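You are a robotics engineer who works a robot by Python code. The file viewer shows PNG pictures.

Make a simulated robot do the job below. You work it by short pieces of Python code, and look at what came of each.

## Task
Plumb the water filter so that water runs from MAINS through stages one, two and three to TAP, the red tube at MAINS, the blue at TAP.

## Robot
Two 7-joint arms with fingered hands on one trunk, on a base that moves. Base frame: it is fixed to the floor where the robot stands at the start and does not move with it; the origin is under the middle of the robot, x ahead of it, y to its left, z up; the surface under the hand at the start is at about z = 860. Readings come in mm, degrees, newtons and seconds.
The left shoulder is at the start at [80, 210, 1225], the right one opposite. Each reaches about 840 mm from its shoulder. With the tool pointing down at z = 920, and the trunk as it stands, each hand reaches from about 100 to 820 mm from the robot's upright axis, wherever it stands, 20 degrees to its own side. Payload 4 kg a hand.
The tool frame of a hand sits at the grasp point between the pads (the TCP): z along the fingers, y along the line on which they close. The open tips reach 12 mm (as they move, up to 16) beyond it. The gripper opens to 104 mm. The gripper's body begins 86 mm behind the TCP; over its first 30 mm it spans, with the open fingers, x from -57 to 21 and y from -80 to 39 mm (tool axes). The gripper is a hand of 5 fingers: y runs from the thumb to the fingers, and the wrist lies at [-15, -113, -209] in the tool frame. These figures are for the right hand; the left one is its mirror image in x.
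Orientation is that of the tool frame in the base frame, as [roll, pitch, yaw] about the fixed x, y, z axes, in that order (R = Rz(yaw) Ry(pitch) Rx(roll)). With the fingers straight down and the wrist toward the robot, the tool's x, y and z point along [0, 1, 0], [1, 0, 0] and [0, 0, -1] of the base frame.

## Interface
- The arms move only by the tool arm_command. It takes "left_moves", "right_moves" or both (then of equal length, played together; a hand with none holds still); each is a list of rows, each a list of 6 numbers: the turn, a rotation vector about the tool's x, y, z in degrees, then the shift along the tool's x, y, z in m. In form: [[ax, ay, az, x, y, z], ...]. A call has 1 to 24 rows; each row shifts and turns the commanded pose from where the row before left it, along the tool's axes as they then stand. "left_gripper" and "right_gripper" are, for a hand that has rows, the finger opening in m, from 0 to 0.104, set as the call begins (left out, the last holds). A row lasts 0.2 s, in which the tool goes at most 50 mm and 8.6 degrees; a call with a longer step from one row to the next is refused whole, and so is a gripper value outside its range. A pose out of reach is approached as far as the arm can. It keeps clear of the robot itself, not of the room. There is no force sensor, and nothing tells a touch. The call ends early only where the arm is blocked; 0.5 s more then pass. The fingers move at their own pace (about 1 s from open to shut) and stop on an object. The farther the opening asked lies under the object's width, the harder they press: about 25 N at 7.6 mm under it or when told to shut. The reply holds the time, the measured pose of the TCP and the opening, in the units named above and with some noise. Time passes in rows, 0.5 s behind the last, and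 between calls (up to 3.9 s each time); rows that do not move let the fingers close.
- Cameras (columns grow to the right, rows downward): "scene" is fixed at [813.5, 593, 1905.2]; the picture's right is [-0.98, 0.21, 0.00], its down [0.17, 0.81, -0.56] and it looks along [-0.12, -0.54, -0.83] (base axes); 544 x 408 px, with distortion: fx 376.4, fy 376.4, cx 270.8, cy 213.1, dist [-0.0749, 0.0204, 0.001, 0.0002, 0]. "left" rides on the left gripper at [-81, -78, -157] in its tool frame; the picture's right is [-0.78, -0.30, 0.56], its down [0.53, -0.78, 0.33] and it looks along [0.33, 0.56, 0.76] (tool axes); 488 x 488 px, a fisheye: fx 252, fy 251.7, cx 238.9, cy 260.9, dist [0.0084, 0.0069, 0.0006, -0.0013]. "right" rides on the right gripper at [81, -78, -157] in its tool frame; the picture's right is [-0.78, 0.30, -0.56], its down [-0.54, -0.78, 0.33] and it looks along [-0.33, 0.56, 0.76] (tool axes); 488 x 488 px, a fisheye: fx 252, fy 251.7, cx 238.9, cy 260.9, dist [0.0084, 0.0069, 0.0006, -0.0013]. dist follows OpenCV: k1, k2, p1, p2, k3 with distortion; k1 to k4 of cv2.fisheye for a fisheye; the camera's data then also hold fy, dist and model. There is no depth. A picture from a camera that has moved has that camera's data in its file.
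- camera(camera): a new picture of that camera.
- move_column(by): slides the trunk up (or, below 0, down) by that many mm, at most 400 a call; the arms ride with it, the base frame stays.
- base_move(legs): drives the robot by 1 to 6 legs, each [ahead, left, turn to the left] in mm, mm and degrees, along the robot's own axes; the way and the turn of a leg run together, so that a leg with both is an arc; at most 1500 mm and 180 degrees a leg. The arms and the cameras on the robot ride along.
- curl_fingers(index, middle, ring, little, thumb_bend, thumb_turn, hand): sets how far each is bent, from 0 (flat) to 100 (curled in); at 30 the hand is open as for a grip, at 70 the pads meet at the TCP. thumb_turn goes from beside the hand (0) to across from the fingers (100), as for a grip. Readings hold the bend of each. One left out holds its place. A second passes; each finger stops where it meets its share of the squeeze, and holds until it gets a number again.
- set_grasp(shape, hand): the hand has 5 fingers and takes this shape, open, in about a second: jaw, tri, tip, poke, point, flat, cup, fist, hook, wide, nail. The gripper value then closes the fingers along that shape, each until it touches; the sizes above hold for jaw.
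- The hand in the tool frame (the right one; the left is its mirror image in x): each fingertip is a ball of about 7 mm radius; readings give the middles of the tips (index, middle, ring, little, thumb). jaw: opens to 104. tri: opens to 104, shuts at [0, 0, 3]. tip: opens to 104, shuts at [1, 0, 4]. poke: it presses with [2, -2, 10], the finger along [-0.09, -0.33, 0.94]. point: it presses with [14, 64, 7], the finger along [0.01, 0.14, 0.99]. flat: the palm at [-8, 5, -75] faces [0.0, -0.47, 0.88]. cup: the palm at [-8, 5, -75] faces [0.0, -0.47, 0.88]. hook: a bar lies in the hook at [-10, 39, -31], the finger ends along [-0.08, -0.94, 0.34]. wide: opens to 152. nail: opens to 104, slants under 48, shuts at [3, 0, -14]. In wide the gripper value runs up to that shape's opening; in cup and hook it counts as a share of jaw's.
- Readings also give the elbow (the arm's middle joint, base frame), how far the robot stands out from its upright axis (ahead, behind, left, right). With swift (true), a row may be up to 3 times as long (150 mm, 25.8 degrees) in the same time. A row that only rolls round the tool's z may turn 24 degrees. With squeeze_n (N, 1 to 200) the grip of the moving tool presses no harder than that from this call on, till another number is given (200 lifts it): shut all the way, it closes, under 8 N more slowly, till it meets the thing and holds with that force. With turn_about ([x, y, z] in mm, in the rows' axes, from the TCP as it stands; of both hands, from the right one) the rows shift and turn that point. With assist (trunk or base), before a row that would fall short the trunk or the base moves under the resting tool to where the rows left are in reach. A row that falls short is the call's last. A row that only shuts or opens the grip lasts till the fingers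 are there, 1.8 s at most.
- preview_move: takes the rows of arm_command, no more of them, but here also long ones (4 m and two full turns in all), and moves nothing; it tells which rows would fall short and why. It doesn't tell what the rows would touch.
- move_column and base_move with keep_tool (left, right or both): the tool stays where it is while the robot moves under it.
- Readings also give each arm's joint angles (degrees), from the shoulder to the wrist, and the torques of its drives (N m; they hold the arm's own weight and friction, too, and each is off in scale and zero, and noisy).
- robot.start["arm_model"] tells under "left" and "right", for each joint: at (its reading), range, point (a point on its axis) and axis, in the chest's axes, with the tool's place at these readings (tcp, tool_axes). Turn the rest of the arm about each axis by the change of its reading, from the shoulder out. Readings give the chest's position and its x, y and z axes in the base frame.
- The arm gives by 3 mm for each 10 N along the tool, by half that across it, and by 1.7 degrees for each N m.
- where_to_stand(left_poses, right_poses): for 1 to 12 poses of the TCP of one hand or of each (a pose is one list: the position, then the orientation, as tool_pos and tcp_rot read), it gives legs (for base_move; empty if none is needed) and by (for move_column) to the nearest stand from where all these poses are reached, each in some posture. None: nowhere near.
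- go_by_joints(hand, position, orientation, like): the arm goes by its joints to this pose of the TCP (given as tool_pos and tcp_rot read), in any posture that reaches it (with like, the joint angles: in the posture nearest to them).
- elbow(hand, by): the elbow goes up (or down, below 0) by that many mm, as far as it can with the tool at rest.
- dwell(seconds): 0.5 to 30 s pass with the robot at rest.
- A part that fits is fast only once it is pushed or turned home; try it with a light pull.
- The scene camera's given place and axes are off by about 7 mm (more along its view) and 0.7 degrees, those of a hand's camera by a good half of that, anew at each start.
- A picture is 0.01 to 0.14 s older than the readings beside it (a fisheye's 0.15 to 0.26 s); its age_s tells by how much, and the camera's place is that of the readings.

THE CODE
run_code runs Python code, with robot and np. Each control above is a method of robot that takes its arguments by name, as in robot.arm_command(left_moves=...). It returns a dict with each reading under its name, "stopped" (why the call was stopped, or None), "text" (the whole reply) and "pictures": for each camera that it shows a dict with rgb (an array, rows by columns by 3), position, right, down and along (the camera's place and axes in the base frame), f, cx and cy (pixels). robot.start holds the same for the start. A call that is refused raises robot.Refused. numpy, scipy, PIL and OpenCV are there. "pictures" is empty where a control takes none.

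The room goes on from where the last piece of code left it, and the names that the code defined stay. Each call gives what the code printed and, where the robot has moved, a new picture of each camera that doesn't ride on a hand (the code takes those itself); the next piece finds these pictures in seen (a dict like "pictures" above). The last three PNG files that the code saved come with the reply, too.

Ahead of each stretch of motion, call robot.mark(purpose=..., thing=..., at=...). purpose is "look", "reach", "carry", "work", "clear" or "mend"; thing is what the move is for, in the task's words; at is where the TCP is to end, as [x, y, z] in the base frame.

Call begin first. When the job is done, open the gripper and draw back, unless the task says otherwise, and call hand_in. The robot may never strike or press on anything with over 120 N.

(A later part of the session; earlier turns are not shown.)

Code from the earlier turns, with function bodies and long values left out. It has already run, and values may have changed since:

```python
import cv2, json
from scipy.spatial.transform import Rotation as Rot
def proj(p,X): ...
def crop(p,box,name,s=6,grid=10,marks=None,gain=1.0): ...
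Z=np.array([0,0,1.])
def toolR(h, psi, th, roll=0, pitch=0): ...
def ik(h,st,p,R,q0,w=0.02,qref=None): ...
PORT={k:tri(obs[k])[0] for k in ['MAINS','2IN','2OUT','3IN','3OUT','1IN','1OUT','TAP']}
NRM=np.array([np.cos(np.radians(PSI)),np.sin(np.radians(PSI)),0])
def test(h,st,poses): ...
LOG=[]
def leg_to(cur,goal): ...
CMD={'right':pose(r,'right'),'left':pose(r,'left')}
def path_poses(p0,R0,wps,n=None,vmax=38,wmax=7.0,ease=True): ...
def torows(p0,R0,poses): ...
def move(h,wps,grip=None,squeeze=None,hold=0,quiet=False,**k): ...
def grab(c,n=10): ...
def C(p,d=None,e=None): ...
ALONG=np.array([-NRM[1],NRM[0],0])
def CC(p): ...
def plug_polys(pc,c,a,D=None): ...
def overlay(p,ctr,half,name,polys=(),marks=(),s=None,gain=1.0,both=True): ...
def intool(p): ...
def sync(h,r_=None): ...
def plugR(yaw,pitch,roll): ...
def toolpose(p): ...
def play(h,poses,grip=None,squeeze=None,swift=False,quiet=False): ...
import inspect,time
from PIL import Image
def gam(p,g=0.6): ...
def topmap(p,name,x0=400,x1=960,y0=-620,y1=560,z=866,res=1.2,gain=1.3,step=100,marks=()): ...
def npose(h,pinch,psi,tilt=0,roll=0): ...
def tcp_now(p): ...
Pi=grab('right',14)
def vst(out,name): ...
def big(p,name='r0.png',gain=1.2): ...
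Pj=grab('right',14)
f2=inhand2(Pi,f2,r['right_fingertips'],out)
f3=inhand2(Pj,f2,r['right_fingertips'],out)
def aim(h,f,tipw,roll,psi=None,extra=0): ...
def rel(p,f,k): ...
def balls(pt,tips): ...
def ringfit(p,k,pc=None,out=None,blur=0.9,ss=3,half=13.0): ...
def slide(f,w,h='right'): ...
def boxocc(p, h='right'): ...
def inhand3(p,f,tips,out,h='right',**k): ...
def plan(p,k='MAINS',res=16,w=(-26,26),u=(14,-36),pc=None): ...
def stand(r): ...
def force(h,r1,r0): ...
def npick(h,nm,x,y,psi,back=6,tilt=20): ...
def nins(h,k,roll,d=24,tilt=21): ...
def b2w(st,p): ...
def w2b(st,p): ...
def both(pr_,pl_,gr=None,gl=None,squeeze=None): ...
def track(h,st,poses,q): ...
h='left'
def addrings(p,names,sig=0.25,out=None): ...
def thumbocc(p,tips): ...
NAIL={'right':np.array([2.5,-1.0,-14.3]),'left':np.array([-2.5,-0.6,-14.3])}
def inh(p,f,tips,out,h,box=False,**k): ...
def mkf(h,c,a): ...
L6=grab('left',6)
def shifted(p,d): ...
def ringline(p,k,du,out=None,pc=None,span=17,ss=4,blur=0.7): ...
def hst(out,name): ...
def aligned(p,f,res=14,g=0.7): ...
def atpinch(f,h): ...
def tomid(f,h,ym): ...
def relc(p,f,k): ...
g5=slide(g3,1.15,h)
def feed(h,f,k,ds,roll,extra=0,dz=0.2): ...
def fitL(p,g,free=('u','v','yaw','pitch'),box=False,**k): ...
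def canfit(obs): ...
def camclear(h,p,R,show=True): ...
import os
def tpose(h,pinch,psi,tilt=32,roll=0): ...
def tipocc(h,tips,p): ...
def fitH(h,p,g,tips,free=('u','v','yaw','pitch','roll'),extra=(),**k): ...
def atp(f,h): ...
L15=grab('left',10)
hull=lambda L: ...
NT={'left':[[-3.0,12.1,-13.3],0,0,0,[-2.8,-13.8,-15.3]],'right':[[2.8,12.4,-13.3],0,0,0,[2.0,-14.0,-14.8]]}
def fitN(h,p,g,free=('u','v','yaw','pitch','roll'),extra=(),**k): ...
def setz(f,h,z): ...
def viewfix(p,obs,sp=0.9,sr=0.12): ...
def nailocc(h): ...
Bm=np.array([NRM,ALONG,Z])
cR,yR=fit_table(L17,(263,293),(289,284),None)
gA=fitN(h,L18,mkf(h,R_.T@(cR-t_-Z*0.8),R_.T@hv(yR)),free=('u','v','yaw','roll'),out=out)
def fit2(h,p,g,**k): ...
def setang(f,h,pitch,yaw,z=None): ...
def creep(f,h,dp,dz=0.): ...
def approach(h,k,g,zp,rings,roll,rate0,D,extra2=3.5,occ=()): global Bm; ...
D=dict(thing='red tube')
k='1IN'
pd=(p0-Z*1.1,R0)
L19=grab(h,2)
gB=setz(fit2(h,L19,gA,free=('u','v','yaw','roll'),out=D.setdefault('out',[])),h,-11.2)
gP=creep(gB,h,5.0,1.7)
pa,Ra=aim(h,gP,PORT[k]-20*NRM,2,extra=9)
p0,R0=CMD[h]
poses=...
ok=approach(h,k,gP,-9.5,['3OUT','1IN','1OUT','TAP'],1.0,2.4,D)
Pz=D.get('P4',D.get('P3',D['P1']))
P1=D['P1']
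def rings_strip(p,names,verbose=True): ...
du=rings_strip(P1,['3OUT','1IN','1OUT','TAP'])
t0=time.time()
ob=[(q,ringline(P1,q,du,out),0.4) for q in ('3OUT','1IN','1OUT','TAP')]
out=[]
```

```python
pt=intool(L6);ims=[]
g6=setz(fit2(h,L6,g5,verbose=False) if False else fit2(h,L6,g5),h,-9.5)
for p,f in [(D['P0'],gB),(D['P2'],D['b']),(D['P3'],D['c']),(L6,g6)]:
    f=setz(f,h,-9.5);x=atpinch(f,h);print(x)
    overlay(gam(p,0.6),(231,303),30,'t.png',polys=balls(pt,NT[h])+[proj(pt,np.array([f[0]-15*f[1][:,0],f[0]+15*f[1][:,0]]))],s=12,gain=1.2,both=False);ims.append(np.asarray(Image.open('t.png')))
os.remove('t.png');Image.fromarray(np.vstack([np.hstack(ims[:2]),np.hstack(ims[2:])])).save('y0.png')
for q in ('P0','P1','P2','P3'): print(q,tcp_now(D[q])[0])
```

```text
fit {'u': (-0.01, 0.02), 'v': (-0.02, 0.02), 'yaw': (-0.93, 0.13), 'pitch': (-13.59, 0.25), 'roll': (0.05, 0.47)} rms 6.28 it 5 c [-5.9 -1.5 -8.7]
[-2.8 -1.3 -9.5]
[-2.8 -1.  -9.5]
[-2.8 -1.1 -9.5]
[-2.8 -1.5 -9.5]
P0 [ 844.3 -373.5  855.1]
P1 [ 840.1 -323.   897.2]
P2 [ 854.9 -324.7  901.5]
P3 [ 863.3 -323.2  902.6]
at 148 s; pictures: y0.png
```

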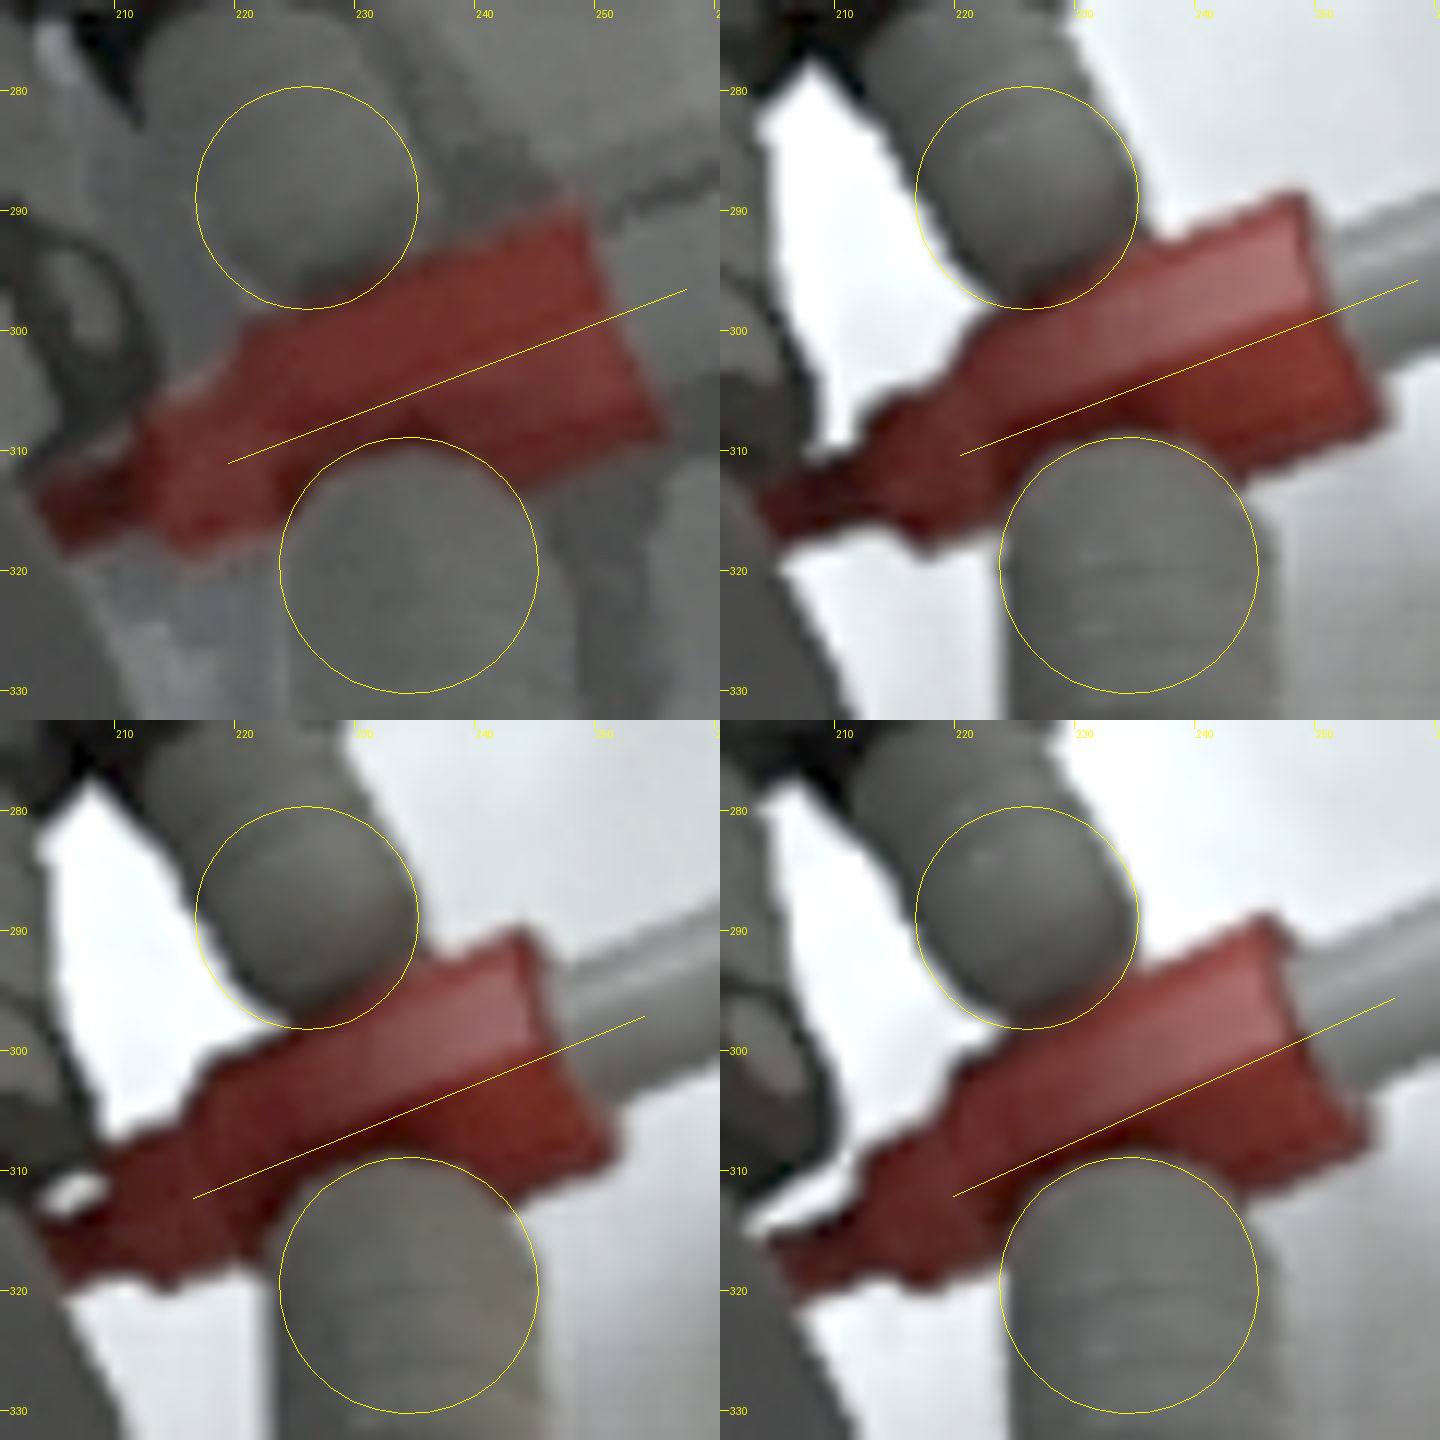

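```python
def fitscan(h,p,g,extra=(),out=None,span=(-4.5,-1.5,1.5,4.5)):
    sg=1 if h=='right' else -1;kap=-sg*0.41
    g=fitN(h,p,g,nit=6,verbose=False,extra=extra);g=fitN(h,p,g,nit=4,verbose=False,extra=extra,free=('u','v','yaw','w'))
    R_=[]
    for d in span:
        q=setang(g,h,g[2]['pitch']+d,g[2]['yaw']-kap*d);q=fitN(h,p,q,free=('u','v','yaw','w'),extra=extra,verbose=False,nit=3);R_.append((q[2]['pitch'],q[2]['cost']))
    R_=np.array(R_);co=np.polyfit(R_[:,0],R_[:,1],2);pit=np.clip(-co[1]/(2*co[0]),R_[0,0]-1.5,R_[-1,0]+1.5) if co[0]>0 else R_[np.argmin(R_[:,1]),0]
    q=setang(g,h,pit,g[2]['yaw']-kap*(pit-g[2]['pitch']));q=fitN(h,p,q,free=('u','v','yaw','w'),extra=extra,verbose=False,nit=5,out=out)
    print(' scan',R_.round(1).tolist(),'pitch %.1f yaw %.1f'%(pit,q[2]['yaw']),'at pinch',atpinch(q,h));return q
def ringsfix(p,names):
    du=rings_strip(p,names);ob=[(q,ringline(p,q,du,ss=2),0.4) for q in names];viewfix(p,ob)
    pc=CC(p);bad=max(np.abs(proj(pc,PORT[q])-uv).max() for q,uv,s in ob)
    if bad>1.2 or np.abs(p['e'][:3]).max()>2.6: print(' rings doubtful',bad);p['e']=p['e']*np.array([.6,.6,0,0,0,0])
def retry(h,k,g,zt,rings,rate,D,extra,roll,occ=()):
    """hand at rest 14-20 mm before the port: one picture, then feed"""
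    out=D.setdefault('out',[])
    P1=grab(h,2);D['P1']=P1
    a=fitscan(h,P1,g,extra=occ,out=out);zs=atpinch(a,h)[2];zp=0.6*zt+0.4*np.clip(zs,zt-2,zt+3);a=setz(a,h,zp);D['a']=a
    robot.camera(camera=h)
    ringsfix(P1,rings);relc(P1,a,k)
    if not(-34<a[2]['pitch']<5 and abs(a[2]['yaw'])<12 and LOG[-1][h+'_opening']>7): print('odd fit, stop');return False
    CMD[h]=(toolpose(P1)[0],CMD[h][1]);D['rfree']=LOG[-1]
    bc=creep(a,h,rate*1.05,0.1);D['b']=bc
    poses=feed(h,bc,k,(-8,-2.4,1.4,4.3),roll,extra=extra,dz=-0.2)
    if camclear(h,poses[-1][0]+3.5*NRM,poses[-1][1])<3: print('camera too near, stop');return False
    robot.mark(purpose='work',thing=D['thing']+': feed the plug into '+k,at=(poses[-1][0]+3.5*NRM).round().tolist())
    r=play(h,poses)
    P3=grab(h,2);D['P3']=P3;D.pop('P4',None)
    c=fit2(h,P3,bc,out=out,extra=[boxocc(P3)]+list(occ),free=('u','v','yaw'));D['c']=c
    slip=(a[0]-c[0])@a[1][:,0];F=force(h,r,D['rfree']);print(' slip %.1f'%slip,F)
    p0,R0=CMD[h]
    if slip>1.5 or F[0]>3.5: play(h,[(p0-5*NRM,R0)]);return False
    aw=Bm@R0@bc[1][:,0]
    r=play(h,[(p0+Bm.T@np.array([d,u*22*aw[1],u*22*aw[2]]),R0) for d,u in ((1.8,.5),(3.6,.8))])
    D['P4']=grab(h,4)
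    return True
t0=time.time();gt=fitscan(h,D['P3'],setz(D['c'],h,-12),extra=[boxocc(D['P3'])]);print(time.time()-t0)
gt=setz(gt,h,-12.0)
CMD[h]=(CMD[h][0]+np.array([0.6,0.4,3.26]),CMD[h][1]);p0,R0=CMD[h]
print('tip now',Bm@(p0+R0@(gt[0]+26*gt[1][:,0])-PORT[k]))
D=dict(thing='red tube')
pa,Ra=aim(h,creep(gt,h,1.5),PORT[k]-16*NRM,1.0,extra=7)
robot.mark(purpose='mend',thing='red tube: back off and aim again at 1 IN',at=pa.round().tolist())
r=play(h,[(p0-8*NRM,R0),(pa,Ra),(pa,Ra)])
ok=retry(h,k,creep(gt,h,1.5),-12.0,['3OUT','1IN','1OUT','TAP'],1.8,D,5,1.0);print(ok)
vst(D['out'],'y0.png')
Pz=D.get('P4',D.get('P3',D['P1']));gz=D.get('b',D['a']);overlay(gam(Pz,.7),(240,300),48,'y1.png',polys=plug_polys(intool(Pz),gz[0],gz[1][:,0]),gain=1.1)
```

```text
scan [[-19.5, 34.1], [-16.5, 32.6], [-13.5, 29.0], [-10.5, 31.1]] pitch -13.0 yaw -3.6 at pinch [-2.8 -0.8 -8.7]
5.834299802780151
tip now [ 1.6 -1.3  7.9]
t 148.4 pos [ 846.7 -326.9  894.7] err [ 1.4 -3.5 -0.4] roterr [0.08, 0.12, -0.07] open 9.5
 tips [-3.7, 10.6, -13.1] [-3.7, -14.1, -15.1] q [-16.7, 66.3, 65.4, 41.8, -95.7, -91.3, 125.5] tq [0.06, 18.09, -4.19, 2.5, -0.96, -0.17, 0.15]
 scan [[-14.8, 43.6], [-11.8, 41.9], [-8.8, 41.4], [-5.8, 51.2]] pitch -11.4 yaw -2.7 at pinch [ -2.8  -1.9 -10.8]
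 du -0.25
 ring 3OUT px [1.42, -0.36] at port height (in,left) [0.99, -0.22]
 ring 1IN px [0.6, 1.45] at port height (in,left) [-0.24, -1.18]
 ring 1OUT px [-1.51, -2.32] at port height (in,left) [-0.63, 1.71]
 ring TAP px [-0.19, 0.8] at port height (in,left) [-0.49, -0.5]
 view e [0.18, 0.1, -0.14, 0.03, -0.01, 0.21] res 6.4
 rings doubtful 2.5502987117258726
  tip rel port (in,left,up) [-13.35, 0.1, -1.43] yaw 0.8 pitch 6.9
camera (in,left,up of 1IN) [ 24. -70. 159.] clear 5.5
t 149.6 pos [ 862.9 -324.4  897.8] err [-0.9 -2.4  1.5] roterr [0.06, 0.11, -0.14] open 9.5
 tips [-3.7, 10.6, -13.1] [-3.7, -14.1, -15.1] q [-10.4, 69.7, 65.0, 33.0, -96.0, -93.1, 124.8] tq [-0.24, 19.53, -4.71, 2.53, -0.92, -0.04, 0.06]
 fit {'u': (-0.03, 0.05), 'v': (-0.02, 0.03), 'yaw': (-3.69, 0.12)} rms 6.78 it 5 c [ -5.1  -2.3 -11. ]
 slip 0.0 [-0.2 -1.3  1.8]
t 152.8 pos [ 865.4 -324.3  899.6] err [-2.  -2.6  1.7] roterr [-0.04, 0.1, -0.06] open 9.5
 tips [-3.7, 10.6, -13.1] [-3.7, -14.1, -15.1] q [-9.7, 70.2, 64.8, 32.0, -96.1, -93.2, 125.0] tq [0.3, 20.78, -4.9, 2.3, -1.1, 0.79, 0.05]
True
at 153 s; pictures: scene, y0.png, y1.png
```

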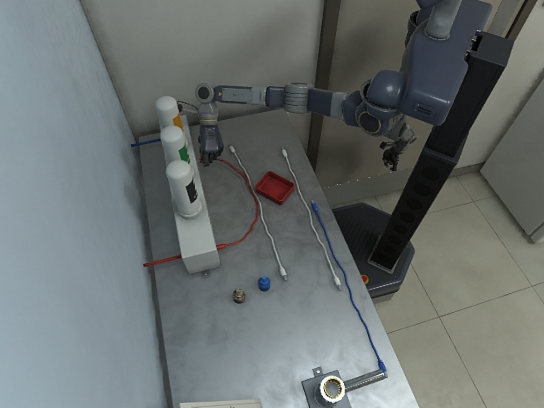

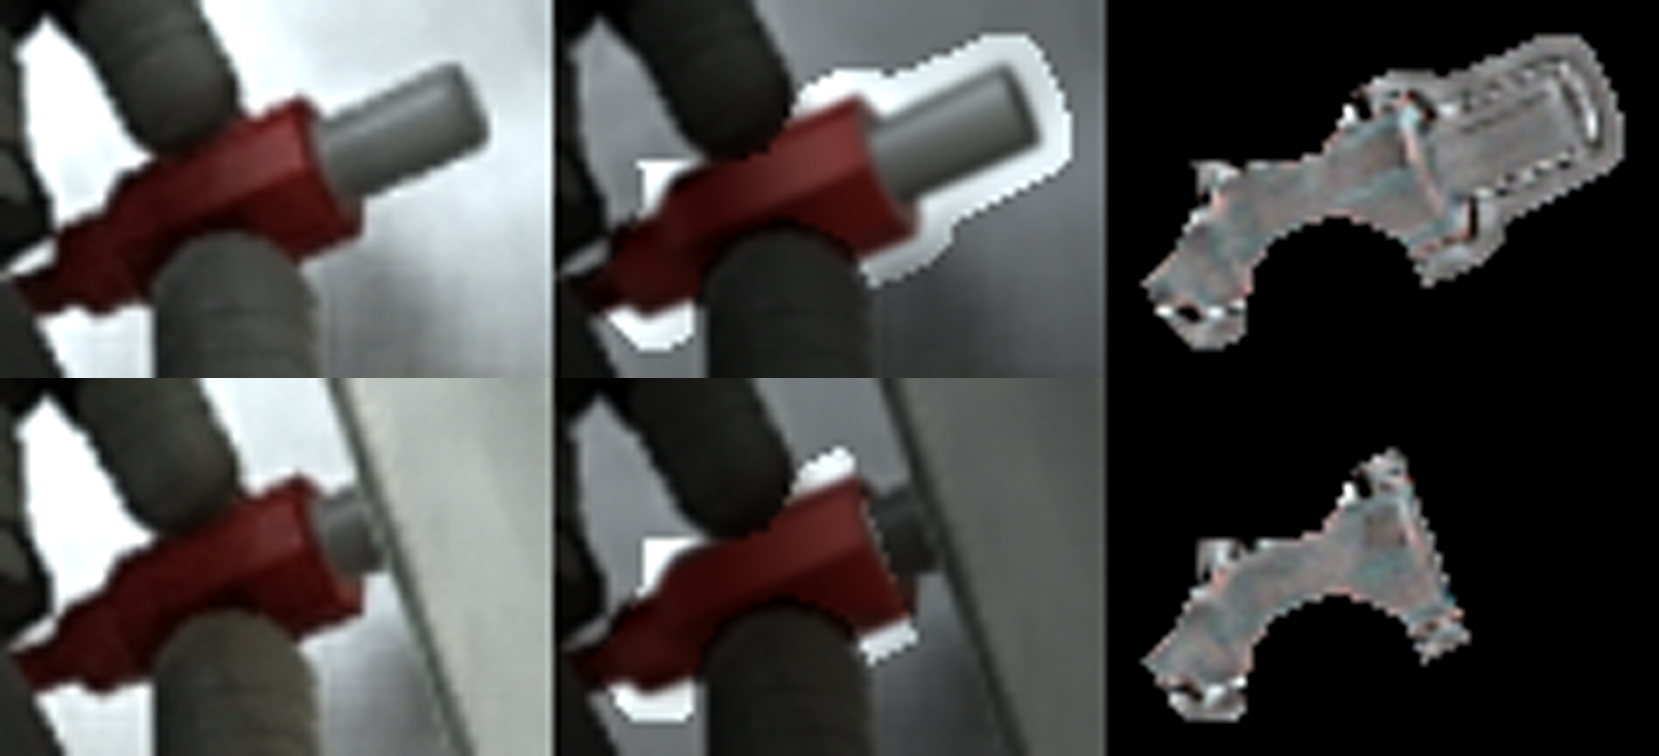

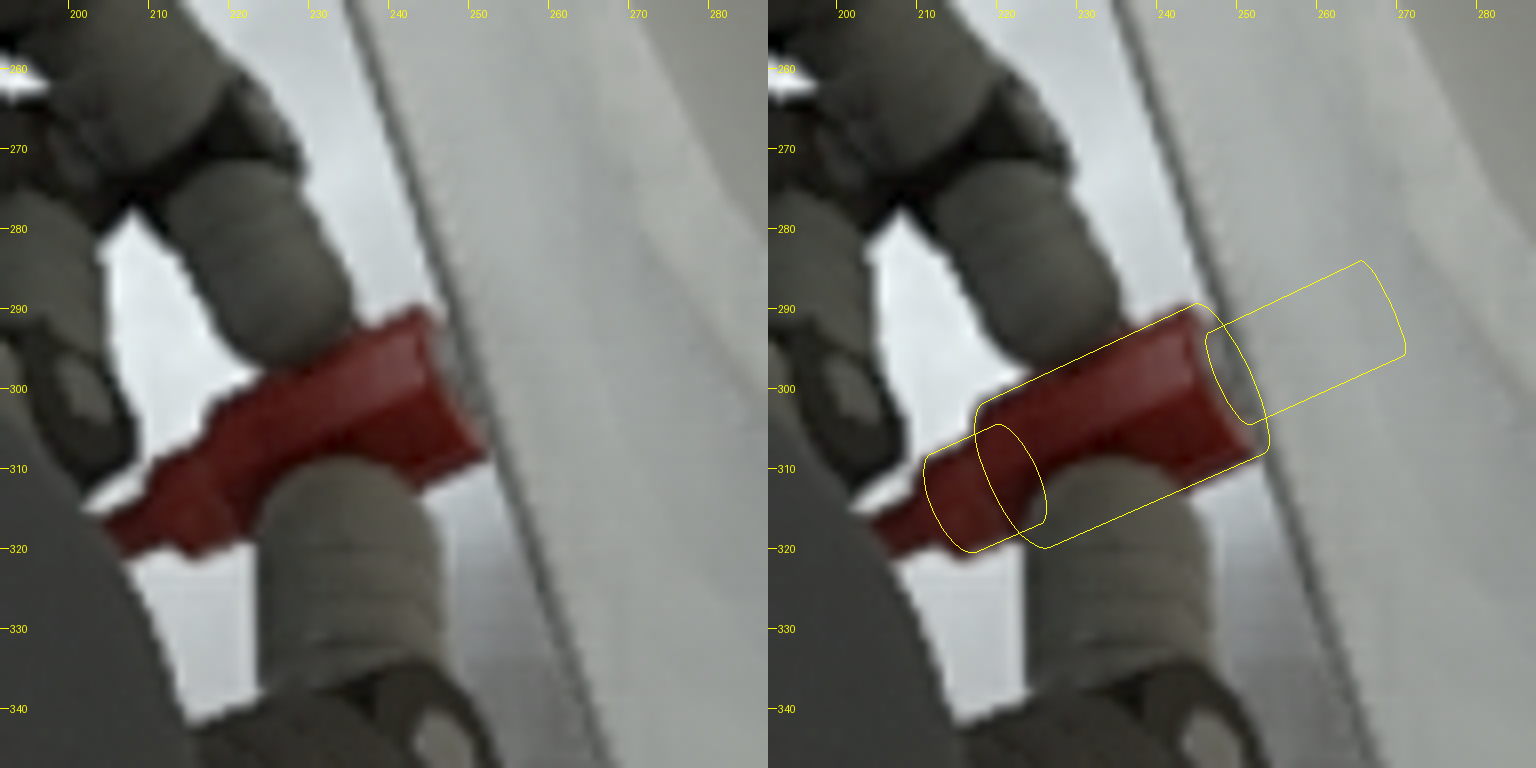

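```python
import inspect
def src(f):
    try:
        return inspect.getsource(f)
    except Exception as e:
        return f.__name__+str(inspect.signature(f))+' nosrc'
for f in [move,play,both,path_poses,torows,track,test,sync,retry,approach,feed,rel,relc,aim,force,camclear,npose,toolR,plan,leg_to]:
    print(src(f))
```

```text
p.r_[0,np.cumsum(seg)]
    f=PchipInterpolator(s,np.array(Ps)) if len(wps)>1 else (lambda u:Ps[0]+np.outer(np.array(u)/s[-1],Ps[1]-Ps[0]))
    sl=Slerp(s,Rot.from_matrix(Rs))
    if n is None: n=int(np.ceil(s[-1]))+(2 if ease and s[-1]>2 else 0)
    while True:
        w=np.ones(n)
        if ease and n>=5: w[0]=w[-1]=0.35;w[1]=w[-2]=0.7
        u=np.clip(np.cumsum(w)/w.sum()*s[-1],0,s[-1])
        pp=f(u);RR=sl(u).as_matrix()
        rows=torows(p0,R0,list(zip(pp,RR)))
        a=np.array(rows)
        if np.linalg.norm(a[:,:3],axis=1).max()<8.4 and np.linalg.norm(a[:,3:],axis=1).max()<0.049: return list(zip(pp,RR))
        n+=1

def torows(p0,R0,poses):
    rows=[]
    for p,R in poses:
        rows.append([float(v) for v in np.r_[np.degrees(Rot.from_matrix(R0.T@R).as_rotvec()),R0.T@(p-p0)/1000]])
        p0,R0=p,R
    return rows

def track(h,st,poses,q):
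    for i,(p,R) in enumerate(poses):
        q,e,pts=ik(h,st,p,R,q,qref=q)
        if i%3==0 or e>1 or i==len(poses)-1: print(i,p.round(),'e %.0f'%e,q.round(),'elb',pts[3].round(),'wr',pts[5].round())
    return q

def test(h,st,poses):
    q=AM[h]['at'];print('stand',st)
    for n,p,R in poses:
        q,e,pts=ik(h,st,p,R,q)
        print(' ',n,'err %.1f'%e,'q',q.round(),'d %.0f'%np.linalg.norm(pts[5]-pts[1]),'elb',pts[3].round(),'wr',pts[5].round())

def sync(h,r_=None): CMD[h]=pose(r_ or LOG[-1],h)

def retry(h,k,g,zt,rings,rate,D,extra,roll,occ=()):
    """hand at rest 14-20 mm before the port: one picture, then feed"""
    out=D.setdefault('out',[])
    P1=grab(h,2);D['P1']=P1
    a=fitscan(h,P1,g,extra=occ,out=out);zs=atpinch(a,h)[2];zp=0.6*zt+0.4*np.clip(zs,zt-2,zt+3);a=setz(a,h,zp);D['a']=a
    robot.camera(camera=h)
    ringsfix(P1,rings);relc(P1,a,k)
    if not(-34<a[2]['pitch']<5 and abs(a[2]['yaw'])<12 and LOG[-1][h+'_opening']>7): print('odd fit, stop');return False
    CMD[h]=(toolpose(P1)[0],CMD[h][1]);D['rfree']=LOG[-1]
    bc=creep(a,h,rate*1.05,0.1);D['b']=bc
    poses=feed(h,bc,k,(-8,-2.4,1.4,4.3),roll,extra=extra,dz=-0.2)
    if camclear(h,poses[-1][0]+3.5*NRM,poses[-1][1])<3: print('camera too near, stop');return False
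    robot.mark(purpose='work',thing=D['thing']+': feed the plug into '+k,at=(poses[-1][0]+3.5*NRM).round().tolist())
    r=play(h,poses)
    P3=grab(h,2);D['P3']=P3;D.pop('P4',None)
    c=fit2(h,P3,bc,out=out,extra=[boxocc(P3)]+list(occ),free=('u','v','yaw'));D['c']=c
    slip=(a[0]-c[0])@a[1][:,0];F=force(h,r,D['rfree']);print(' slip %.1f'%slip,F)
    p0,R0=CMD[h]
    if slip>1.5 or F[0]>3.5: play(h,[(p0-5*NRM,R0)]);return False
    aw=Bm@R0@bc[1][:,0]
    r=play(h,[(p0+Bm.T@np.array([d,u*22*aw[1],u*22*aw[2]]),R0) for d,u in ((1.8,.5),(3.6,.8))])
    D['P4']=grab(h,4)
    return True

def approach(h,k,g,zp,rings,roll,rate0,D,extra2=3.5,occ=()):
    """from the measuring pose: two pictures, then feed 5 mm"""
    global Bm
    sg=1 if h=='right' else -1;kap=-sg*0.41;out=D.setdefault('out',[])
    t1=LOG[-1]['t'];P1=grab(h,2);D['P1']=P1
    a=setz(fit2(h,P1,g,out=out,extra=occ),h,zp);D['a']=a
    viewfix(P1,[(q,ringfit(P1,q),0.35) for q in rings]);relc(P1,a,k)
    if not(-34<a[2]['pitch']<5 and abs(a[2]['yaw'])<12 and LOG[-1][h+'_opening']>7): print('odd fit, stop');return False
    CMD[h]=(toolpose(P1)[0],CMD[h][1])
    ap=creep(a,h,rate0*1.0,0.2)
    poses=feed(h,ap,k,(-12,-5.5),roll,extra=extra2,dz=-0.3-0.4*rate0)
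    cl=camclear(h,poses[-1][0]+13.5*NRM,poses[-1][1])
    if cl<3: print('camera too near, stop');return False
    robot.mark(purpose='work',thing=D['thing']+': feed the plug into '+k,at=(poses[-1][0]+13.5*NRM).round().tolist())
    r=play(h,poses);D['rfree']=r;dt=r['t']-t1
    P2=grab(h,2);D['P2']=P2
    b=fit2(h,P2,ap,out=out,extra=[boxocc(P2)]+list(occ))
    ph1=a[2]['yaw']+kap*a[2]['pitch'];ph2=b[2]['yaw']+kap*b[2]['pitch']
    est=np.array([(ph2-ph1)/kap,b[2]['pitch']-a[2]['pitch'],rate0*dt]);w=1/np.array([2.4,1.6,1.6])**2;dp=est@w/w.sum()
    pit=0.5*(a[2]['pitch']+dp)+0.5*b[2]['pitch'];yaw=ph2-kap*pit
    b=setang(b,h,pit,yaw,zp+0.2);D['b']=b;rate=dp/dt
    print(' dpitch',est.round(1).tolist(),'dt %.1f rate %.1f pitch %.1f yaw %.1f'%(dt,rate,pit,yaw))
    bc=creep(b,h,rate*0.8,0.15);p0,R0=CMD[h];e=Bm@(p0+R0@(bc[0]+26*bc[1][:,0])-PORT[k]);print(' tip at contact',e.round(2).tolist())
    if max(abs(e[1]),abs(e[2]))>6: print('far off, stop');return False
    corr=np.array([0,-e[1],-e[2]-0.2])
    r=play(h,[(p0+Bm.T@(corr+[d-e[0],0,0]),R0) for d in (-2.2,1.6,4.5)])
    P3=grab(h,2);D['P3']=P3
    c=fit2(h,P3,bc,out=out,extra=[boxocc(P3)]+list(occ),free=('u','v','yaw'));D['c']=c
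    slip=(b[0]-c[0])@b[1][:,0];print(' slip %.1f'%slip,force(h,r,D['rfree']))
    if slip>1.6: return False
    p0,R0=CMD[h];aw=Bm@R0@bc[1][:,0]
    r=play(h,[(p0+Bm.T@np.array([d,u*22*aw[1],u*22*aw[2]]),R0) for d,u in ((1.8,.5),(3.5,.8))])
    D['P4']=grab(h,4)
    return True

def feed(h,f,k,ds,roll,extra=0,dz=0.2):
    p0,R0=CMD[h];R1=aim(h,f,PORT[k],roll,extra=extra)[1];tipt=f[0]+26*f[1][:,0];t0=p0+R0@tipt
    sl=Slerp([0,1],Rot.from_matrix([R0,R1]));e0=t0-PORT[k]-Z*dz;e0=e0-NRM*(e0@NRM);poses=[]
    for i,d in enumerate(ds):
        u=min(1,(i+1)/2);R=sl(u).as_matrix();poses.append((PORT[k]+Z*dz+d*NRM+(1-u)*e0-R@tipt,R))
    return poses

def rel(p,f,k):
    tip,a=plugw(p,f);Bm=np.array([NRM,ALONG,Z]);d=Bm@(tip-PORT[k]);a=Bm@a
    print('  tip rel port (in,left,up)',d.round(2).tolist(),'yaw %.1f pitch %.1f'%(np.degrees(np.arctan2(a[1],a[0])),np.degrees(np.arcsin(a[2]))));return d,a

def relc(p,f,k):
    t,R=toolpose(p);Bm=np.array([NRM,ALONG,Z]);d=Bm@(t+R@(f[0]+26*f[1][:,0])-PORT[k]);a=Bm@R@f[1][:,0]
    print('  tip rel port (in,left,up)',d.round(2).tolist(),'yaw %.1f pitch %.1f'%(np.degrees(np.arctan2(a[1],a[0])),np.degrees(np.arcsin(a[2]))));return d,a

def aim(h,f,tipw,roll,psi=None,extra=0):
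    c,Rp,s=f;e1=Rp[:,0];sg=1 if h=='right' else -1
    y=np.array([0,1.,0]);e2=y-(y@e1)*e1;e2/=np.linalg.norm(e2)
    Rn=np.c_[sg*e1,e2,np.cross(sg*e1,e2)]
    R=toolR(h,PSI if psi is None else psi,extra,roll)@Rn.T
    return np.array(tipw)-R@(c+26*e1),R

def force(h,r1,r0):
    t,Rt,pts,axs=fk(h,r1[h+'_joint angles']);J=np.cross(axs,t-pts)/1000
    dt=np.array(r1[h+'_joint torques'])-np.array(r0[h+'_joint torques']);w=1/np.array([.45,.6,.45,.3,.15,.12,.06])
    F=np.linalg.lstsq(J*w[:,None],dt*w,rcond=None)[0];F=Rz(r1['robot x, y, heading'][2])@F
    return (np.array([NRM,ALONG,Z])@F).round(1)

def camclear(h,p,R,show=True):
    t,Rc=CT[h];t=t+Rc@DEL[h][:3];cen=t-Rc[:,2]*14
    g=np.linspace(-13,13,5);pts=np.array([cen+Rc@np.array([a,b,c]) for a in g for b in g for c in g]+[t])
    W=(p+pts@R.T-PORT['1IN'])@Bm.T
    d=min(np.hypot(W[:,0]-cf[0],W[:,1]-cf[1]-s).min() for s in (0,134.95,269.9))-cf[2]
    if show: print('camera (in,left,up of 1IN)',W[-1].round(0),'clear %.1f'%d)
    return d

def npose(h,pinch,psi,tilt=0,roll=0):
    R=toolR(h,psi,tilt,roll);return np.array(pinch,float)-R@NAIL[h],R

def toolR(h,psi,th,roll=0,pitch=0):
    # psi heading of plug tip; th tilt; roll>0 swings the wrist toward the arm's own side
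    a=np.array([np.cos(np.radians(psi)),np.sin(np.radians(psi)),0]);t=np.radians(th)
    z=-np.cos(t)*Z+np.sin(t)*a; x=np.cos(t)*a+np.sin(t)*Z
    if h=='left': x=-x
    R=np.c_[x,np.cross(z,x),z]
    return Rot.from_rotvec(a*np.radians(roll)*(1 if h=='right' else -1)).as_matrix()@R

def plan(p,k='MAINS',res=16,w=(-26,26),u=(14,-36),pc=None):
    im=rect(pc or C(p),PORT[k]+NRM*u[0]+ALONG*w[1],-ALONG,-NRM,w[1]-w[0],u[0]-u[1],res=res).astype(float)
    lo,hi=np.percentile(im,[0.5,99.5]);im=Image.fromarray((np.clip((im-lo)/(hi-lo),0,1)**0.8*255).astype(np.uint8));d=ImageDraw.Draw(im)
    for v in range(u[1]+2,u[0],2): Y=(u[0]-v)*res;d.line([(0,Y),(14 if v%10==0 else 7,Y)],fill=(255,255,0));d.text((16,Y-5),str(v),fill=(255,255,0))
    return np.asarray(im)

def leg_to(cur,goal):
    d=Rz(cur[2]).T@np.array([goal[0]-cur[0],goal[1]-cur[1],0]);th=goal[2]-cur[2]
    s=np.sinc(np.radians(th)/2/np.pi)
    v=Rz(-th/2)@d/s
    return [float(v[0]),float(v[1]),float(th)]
at 153 s; pictures: none, as the robot has not moved
```

```python
print(h,k,D.keys());print(CMD['left']);print(LOG[-1]['text'][:1500])
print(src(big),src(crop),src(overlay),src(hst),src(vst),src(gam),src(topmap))
print(NAIL,NT)
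print(D['c'])
Image.fromarray(D['P4']['rgb'].astype(np.uint8)).resize((976,976),Image.LANCZOS).save('a.png')
```

```text
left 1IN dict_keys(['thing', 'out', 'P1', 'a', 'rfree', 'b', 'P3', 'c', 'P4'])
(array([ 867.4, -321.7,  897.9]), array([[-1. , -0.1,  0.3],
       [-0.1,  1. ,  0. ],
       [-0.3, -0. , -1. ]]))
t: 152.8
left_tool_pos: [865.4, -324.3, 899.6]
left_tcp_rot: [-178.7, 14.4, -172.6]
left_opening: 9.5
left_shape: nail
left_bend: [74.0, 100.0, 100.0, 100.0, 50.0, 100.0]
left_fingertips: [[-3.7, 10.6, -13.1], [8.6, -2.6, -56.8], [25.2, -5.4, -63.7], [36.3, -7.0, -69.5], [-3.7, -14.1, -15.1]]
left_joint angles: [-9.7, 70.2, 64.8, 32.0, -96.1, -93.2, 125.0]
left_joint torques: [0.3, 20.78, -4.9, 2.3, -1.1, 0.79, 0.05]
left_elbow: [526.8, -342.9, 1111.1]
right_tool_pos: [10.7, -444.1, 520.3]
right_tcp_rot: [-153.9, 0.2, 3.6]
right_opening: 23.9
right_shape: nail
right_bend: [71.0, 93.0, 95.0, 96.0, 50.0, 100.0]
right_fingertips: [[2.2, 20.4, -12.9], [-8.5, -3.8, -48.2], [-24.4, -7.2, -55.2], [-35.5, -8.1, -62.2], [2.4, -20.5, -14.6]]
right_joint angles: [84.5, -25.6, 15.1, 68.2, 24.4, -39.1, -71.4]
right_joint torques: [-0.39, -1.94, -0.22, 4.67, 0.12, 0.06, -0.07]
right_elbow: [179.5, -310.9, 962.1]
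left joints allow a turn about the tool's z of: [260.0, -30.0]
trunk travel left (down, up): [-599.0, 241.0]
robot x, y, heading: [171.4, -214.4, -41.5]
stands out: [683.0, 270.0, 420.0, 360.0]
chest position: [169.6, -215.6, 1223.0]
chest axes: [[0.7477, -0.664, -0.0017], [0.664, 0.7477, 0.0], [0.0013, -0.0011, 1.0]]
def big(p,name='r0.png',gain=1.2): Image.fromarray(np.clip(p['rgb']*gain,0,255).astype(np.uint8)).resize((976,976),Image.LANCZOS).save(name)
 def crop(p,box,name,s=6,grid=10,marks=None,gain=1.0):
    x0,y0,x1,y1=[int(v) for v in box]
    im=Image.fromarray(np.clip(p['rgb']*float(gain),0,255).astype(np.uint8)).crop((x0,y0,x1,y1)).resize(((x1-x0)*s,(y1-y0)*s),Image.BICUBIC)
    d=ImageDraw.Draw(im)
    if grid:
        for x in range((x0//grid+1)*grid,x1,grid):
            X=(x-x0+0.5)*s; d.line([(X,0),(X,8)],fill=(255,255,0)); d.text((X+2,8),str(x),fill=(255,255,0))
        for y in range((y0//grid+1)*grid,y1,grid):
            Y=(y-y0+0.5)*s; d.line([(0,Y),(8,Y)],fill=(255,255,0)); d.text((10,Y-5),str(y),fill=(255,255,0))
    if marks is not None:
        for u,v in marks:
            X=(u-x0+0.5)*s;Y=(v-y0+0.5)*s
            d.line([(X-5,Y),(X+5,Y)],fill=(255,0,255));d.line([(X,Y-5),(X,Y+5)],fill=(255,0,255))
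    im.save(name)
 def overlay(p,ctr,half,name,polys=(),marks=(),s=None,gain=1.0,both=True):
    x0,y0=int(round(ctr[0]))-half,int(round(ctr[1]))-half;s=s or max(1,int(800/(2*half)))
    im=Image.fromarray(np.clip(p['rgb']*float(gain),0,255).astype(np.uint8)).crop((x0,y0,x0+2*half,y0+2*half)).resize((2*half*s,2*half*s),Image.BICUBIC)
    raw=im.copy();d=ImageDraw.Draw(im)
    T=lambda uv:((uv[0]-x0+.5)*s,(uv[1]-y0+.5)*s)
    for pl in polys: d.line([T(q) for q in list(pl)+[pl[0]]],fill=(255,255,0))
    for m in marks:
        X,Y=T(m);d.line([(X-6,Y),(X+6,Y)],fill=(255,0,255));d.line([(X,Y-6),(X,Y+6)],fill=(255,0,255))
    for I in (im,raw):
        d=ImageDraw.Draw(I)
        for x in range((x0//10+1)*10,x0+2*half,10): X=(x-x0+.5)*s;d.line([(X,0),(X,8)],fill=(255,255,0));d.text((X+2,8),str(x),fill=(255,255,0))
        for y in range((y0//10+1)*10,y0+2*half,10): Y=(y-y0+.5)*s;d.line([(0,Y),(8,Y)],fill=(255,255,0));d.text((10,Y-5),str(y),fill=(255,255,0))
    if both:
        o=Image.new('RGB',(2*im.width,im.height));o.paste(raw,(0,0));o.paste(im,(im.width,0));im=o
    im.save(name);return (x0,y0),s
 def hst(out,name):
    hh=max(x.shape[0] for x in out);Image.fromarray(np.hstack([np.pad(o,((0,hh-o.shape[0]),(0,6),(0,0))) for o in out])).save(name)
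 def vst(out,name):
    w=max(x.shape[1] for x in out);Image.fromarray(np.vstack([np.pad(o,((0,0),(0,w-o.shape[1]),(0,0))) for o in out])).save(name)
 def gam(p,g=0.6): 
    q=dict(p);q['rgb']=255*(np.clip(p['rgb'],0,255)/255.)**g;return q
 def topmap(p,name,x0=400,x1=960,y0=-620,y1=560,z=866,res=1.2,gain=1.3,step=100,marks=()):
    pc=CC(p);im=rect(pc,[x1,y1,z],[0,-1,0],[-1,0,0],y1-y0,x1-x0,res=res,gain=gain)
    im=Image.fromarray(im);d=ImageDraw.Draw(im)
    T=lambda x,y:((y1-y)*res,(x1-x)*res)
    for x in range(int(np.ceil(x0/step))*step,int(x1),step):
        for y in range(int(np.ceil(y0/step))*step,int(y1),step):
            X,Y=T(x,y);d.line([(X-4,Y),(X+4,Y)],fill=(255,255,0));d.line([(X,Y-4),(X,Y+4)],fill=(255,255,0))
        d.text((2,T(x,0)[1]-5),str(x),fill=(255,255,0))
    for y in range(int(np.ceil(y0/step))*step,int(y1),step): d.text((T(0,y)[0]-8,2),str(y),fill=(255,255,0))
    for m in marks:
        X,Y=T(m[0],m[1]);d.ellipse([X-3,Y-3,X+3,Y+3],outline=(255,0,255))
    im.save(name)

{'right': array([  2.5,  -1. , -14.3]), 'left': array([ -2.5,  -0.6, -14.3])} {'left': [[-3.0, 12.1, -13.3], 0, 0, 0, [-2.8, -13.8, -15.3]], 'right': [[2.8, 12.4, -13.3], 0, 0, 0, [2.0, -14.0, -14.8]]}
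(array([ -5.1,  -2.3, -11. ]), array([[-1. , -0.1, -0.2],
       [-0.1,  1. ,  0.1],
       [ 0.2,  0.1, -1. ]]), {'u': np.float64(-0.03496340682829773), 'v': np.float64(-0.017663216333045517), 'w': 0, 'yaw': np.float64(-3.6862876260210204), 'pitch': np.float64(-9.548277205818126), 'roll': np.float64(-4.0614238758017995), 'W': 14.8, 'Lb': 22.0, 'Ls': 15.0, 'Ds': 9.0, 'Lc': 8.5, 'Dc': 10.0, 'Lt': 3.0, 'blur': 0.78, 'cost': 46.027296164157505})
at 153 s; pictures: a.png
```

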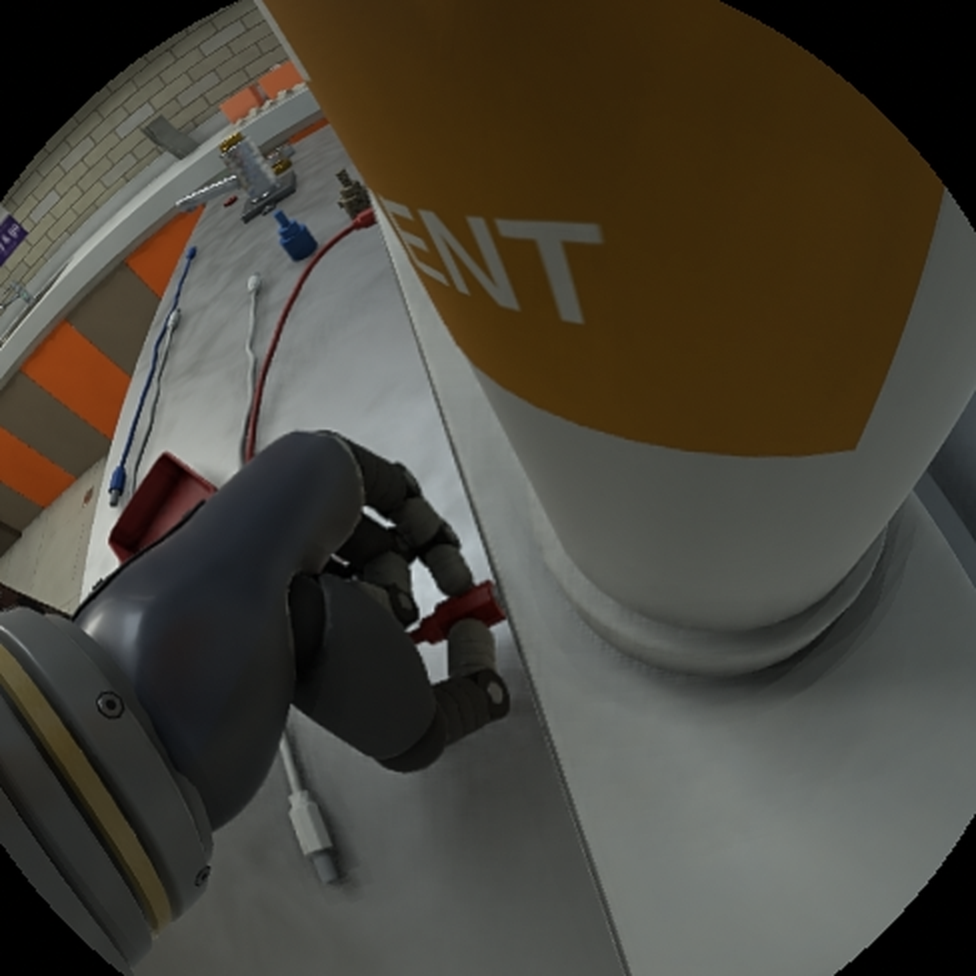

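```python
h='left';k='1IN'
p0,R0=CMD[h]
pin=atpinch(D['c'],h);print('pinch',pin,'rel port',Bm@(p0+R0@pin-PORT[k]))
relc(D['P4'],D['c'],k)
print(Bm@R0)
def lean(p0,R0,pin,deg):
    R=Rot.from_rotvec(-ALONG*np.radians(deg)).as_matrix()@R0
    return p0+R0@pin-R@pin,R
for dg in (0,5,7.5,10,13):
    p,R=lean(p0,R0,pin,dg);print(dg,'tilt',np.degrees(np.arcsin((R[:,2]@NRM))).round(1))
    camclear(h,p,R);camclear(h,p+9*NRM,R)
    st=(171.4,-214.4,-41.5,1225)
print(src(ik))
for r in LOG[-6:]: print(r['t'],r['left_tool_pos'],r['left_joint torques'],force(h,r,D['rfree']))
```

```text
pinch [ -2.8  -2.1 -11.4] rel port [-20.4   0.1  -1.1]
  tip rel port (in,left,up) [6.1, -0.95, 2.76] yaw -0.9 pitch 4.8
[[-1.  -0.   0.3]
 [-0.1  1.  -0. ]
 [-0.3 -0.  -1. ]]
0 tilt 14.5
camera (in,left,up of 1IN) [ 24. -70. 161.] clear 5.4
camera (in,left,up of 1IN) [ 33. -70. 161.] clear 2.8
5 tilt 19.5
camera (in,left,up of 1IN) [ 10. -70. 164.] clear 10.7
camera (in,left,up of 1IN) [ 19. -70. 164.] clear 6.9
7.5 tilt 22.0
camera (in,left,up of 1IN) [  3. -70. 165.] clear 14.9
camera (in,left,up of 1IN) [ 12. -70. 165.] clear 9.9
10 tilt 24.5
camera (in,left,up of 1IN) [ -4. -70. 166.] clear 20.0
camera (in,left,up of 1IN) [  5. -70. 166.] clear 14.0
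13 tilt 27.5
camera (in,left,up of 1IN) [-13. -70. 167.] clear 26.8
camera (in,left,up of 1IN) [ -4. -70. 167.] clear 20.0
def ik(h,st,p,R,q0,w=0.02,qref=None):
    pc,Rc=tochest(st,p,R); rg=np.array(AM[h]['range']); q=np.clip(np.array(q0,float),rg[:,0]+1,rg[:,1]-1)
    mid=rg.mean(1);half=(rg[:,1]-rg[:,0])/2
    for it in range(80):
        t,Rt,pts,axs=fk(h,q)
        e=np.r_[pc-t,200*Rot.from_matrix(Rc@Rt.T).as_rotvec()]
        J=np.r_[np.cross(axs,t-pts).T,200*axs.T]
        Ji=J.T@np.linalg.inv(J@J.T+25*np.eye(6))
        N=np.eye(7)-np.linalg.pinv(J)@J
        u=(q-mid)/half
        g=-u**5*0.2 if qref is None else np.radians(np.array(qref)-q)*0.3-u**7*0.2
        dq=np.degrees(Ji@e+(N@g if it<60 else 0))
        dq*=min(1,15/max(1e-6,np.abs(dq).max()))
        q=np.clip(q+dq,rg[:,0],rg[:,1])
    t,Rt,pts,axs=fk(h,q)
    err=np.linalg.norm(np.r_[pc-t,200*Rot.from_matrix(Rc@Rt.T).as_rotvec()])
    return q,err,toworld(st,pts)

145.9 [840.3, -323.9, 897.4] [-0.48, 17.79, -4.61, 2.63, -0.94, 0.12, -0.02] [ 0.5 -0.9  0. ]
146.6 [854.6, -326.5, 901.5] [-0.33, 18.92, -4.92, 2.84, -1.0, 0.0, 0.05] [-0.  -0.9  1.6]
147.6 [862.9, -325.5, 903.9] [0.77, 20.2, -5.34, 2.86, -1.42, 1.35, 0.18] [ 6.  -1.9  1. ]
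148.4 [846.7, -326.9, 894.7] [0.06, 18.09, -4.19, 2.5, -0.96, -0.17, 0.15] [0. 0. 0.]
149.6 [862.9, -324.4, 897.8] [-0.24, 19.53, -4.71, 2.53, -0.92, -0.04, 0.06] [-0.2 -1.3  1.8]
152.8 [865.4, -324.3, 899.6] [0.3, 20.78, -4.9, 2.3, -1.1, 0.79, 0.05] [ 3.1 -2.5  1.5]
at 153 s; pictures: none, as the robot has not moved
```

```python
robot.mark(purpose='work',thing='red tube: push the plug home in 1 IN',at=(p0+8*NRM).round().tolist())
poses=[lean(p0+NRM*d,R0,pin,dg) for d,dg in ((0.2,3),(0.5,6.5),(0.8,9),(0.8,9))]
r=play(h,poses)
P5=grab(h,3);D['P5']=P5
print(force(h,r,D['rfree']))
out=[]
c5=fit2(h,P5,creep(D['c'],h,-9,0),out=out,extra=[boxocc(P5)],free=('u','v','yaw'));relc(P5,c5,k)
big(P5,'a.png');hst([plan(P5,k)]+out,'b.png')
```

```text
t 153.8 pos [ 868.4 -324.6  900.7] err [-1.6 -3.1  2.7] roterr [-0.08, -0.22, -0.17] open 9.5
 tips [-3.7, 10.6, -13.1] [-1.3, -14.6, -14.5] q [-15.9, 65.2, 63.0, 41.7, -95.5, -87.6, 128.1] tq [0.09, 19.32, -5.89, 3.08, -1.4, 0.78, 0.18]
[ 3.5 -1.3  2.2]
 fit {'u': (-0.02, 0.03), 'v': (-0.01, 0.02), 'yaw': (-1.35, 0.09)} rms 7.12 it 5 c [ -4.3  -2.5 -10.9]
  tip rel port (in,left,up) [6.01, -0.24, 1.79] yaw 1.2 pitch 5.2
at 154 s; pictures: scene, a.png
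```

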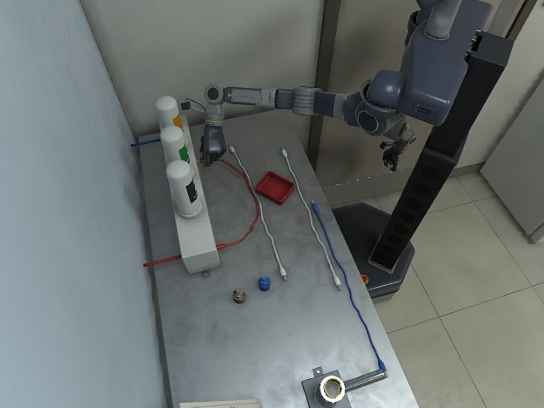

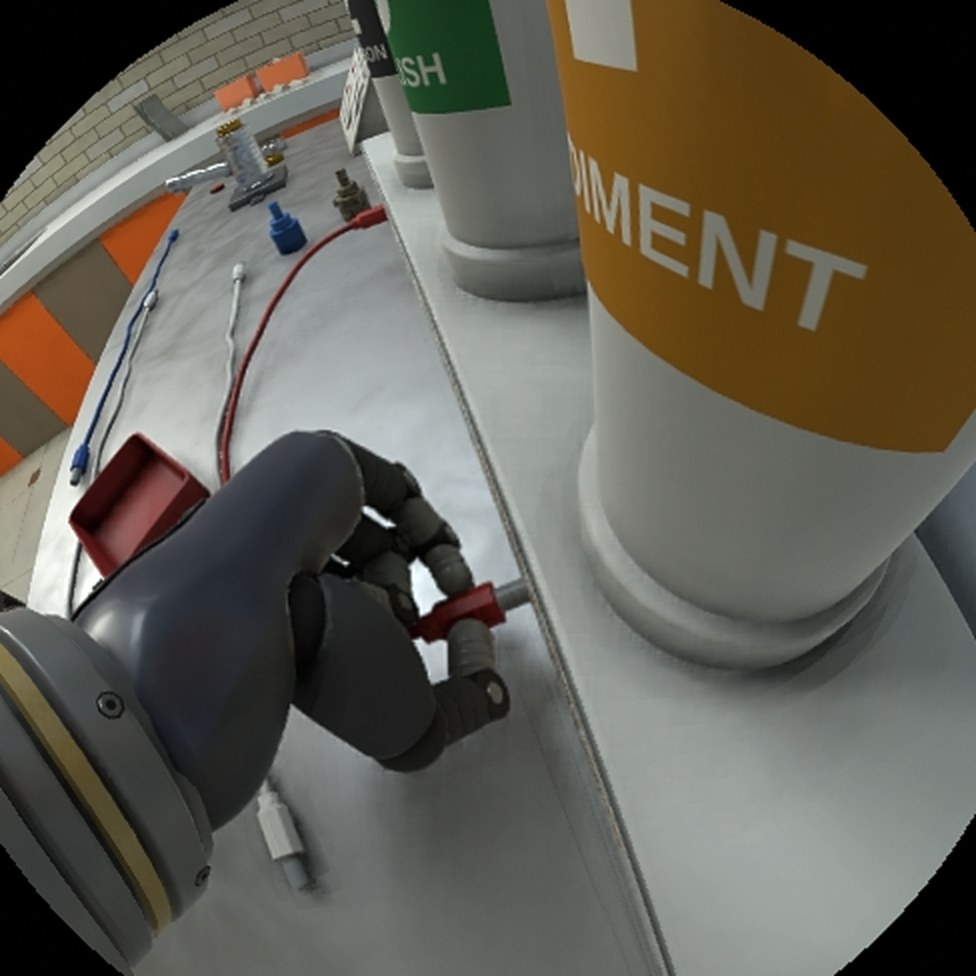

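```python
hst([plan(P5,k)]+[o for o in out if o.shape[1]<900],'b.png')
pc=C(P5)
overlay(P5,(248,300),36,'a.png',marks=[proj(pc,PORT[k]),proj(pc,PORT[k]-10*NRM),proj(pc,PORT[k]+Z*58.5)],s=7,gain=1.6)
print([o.shape for o in out])
```

```text
[(364, 1680, 3)]
at 154 s; pictures: b.png, a.png
```

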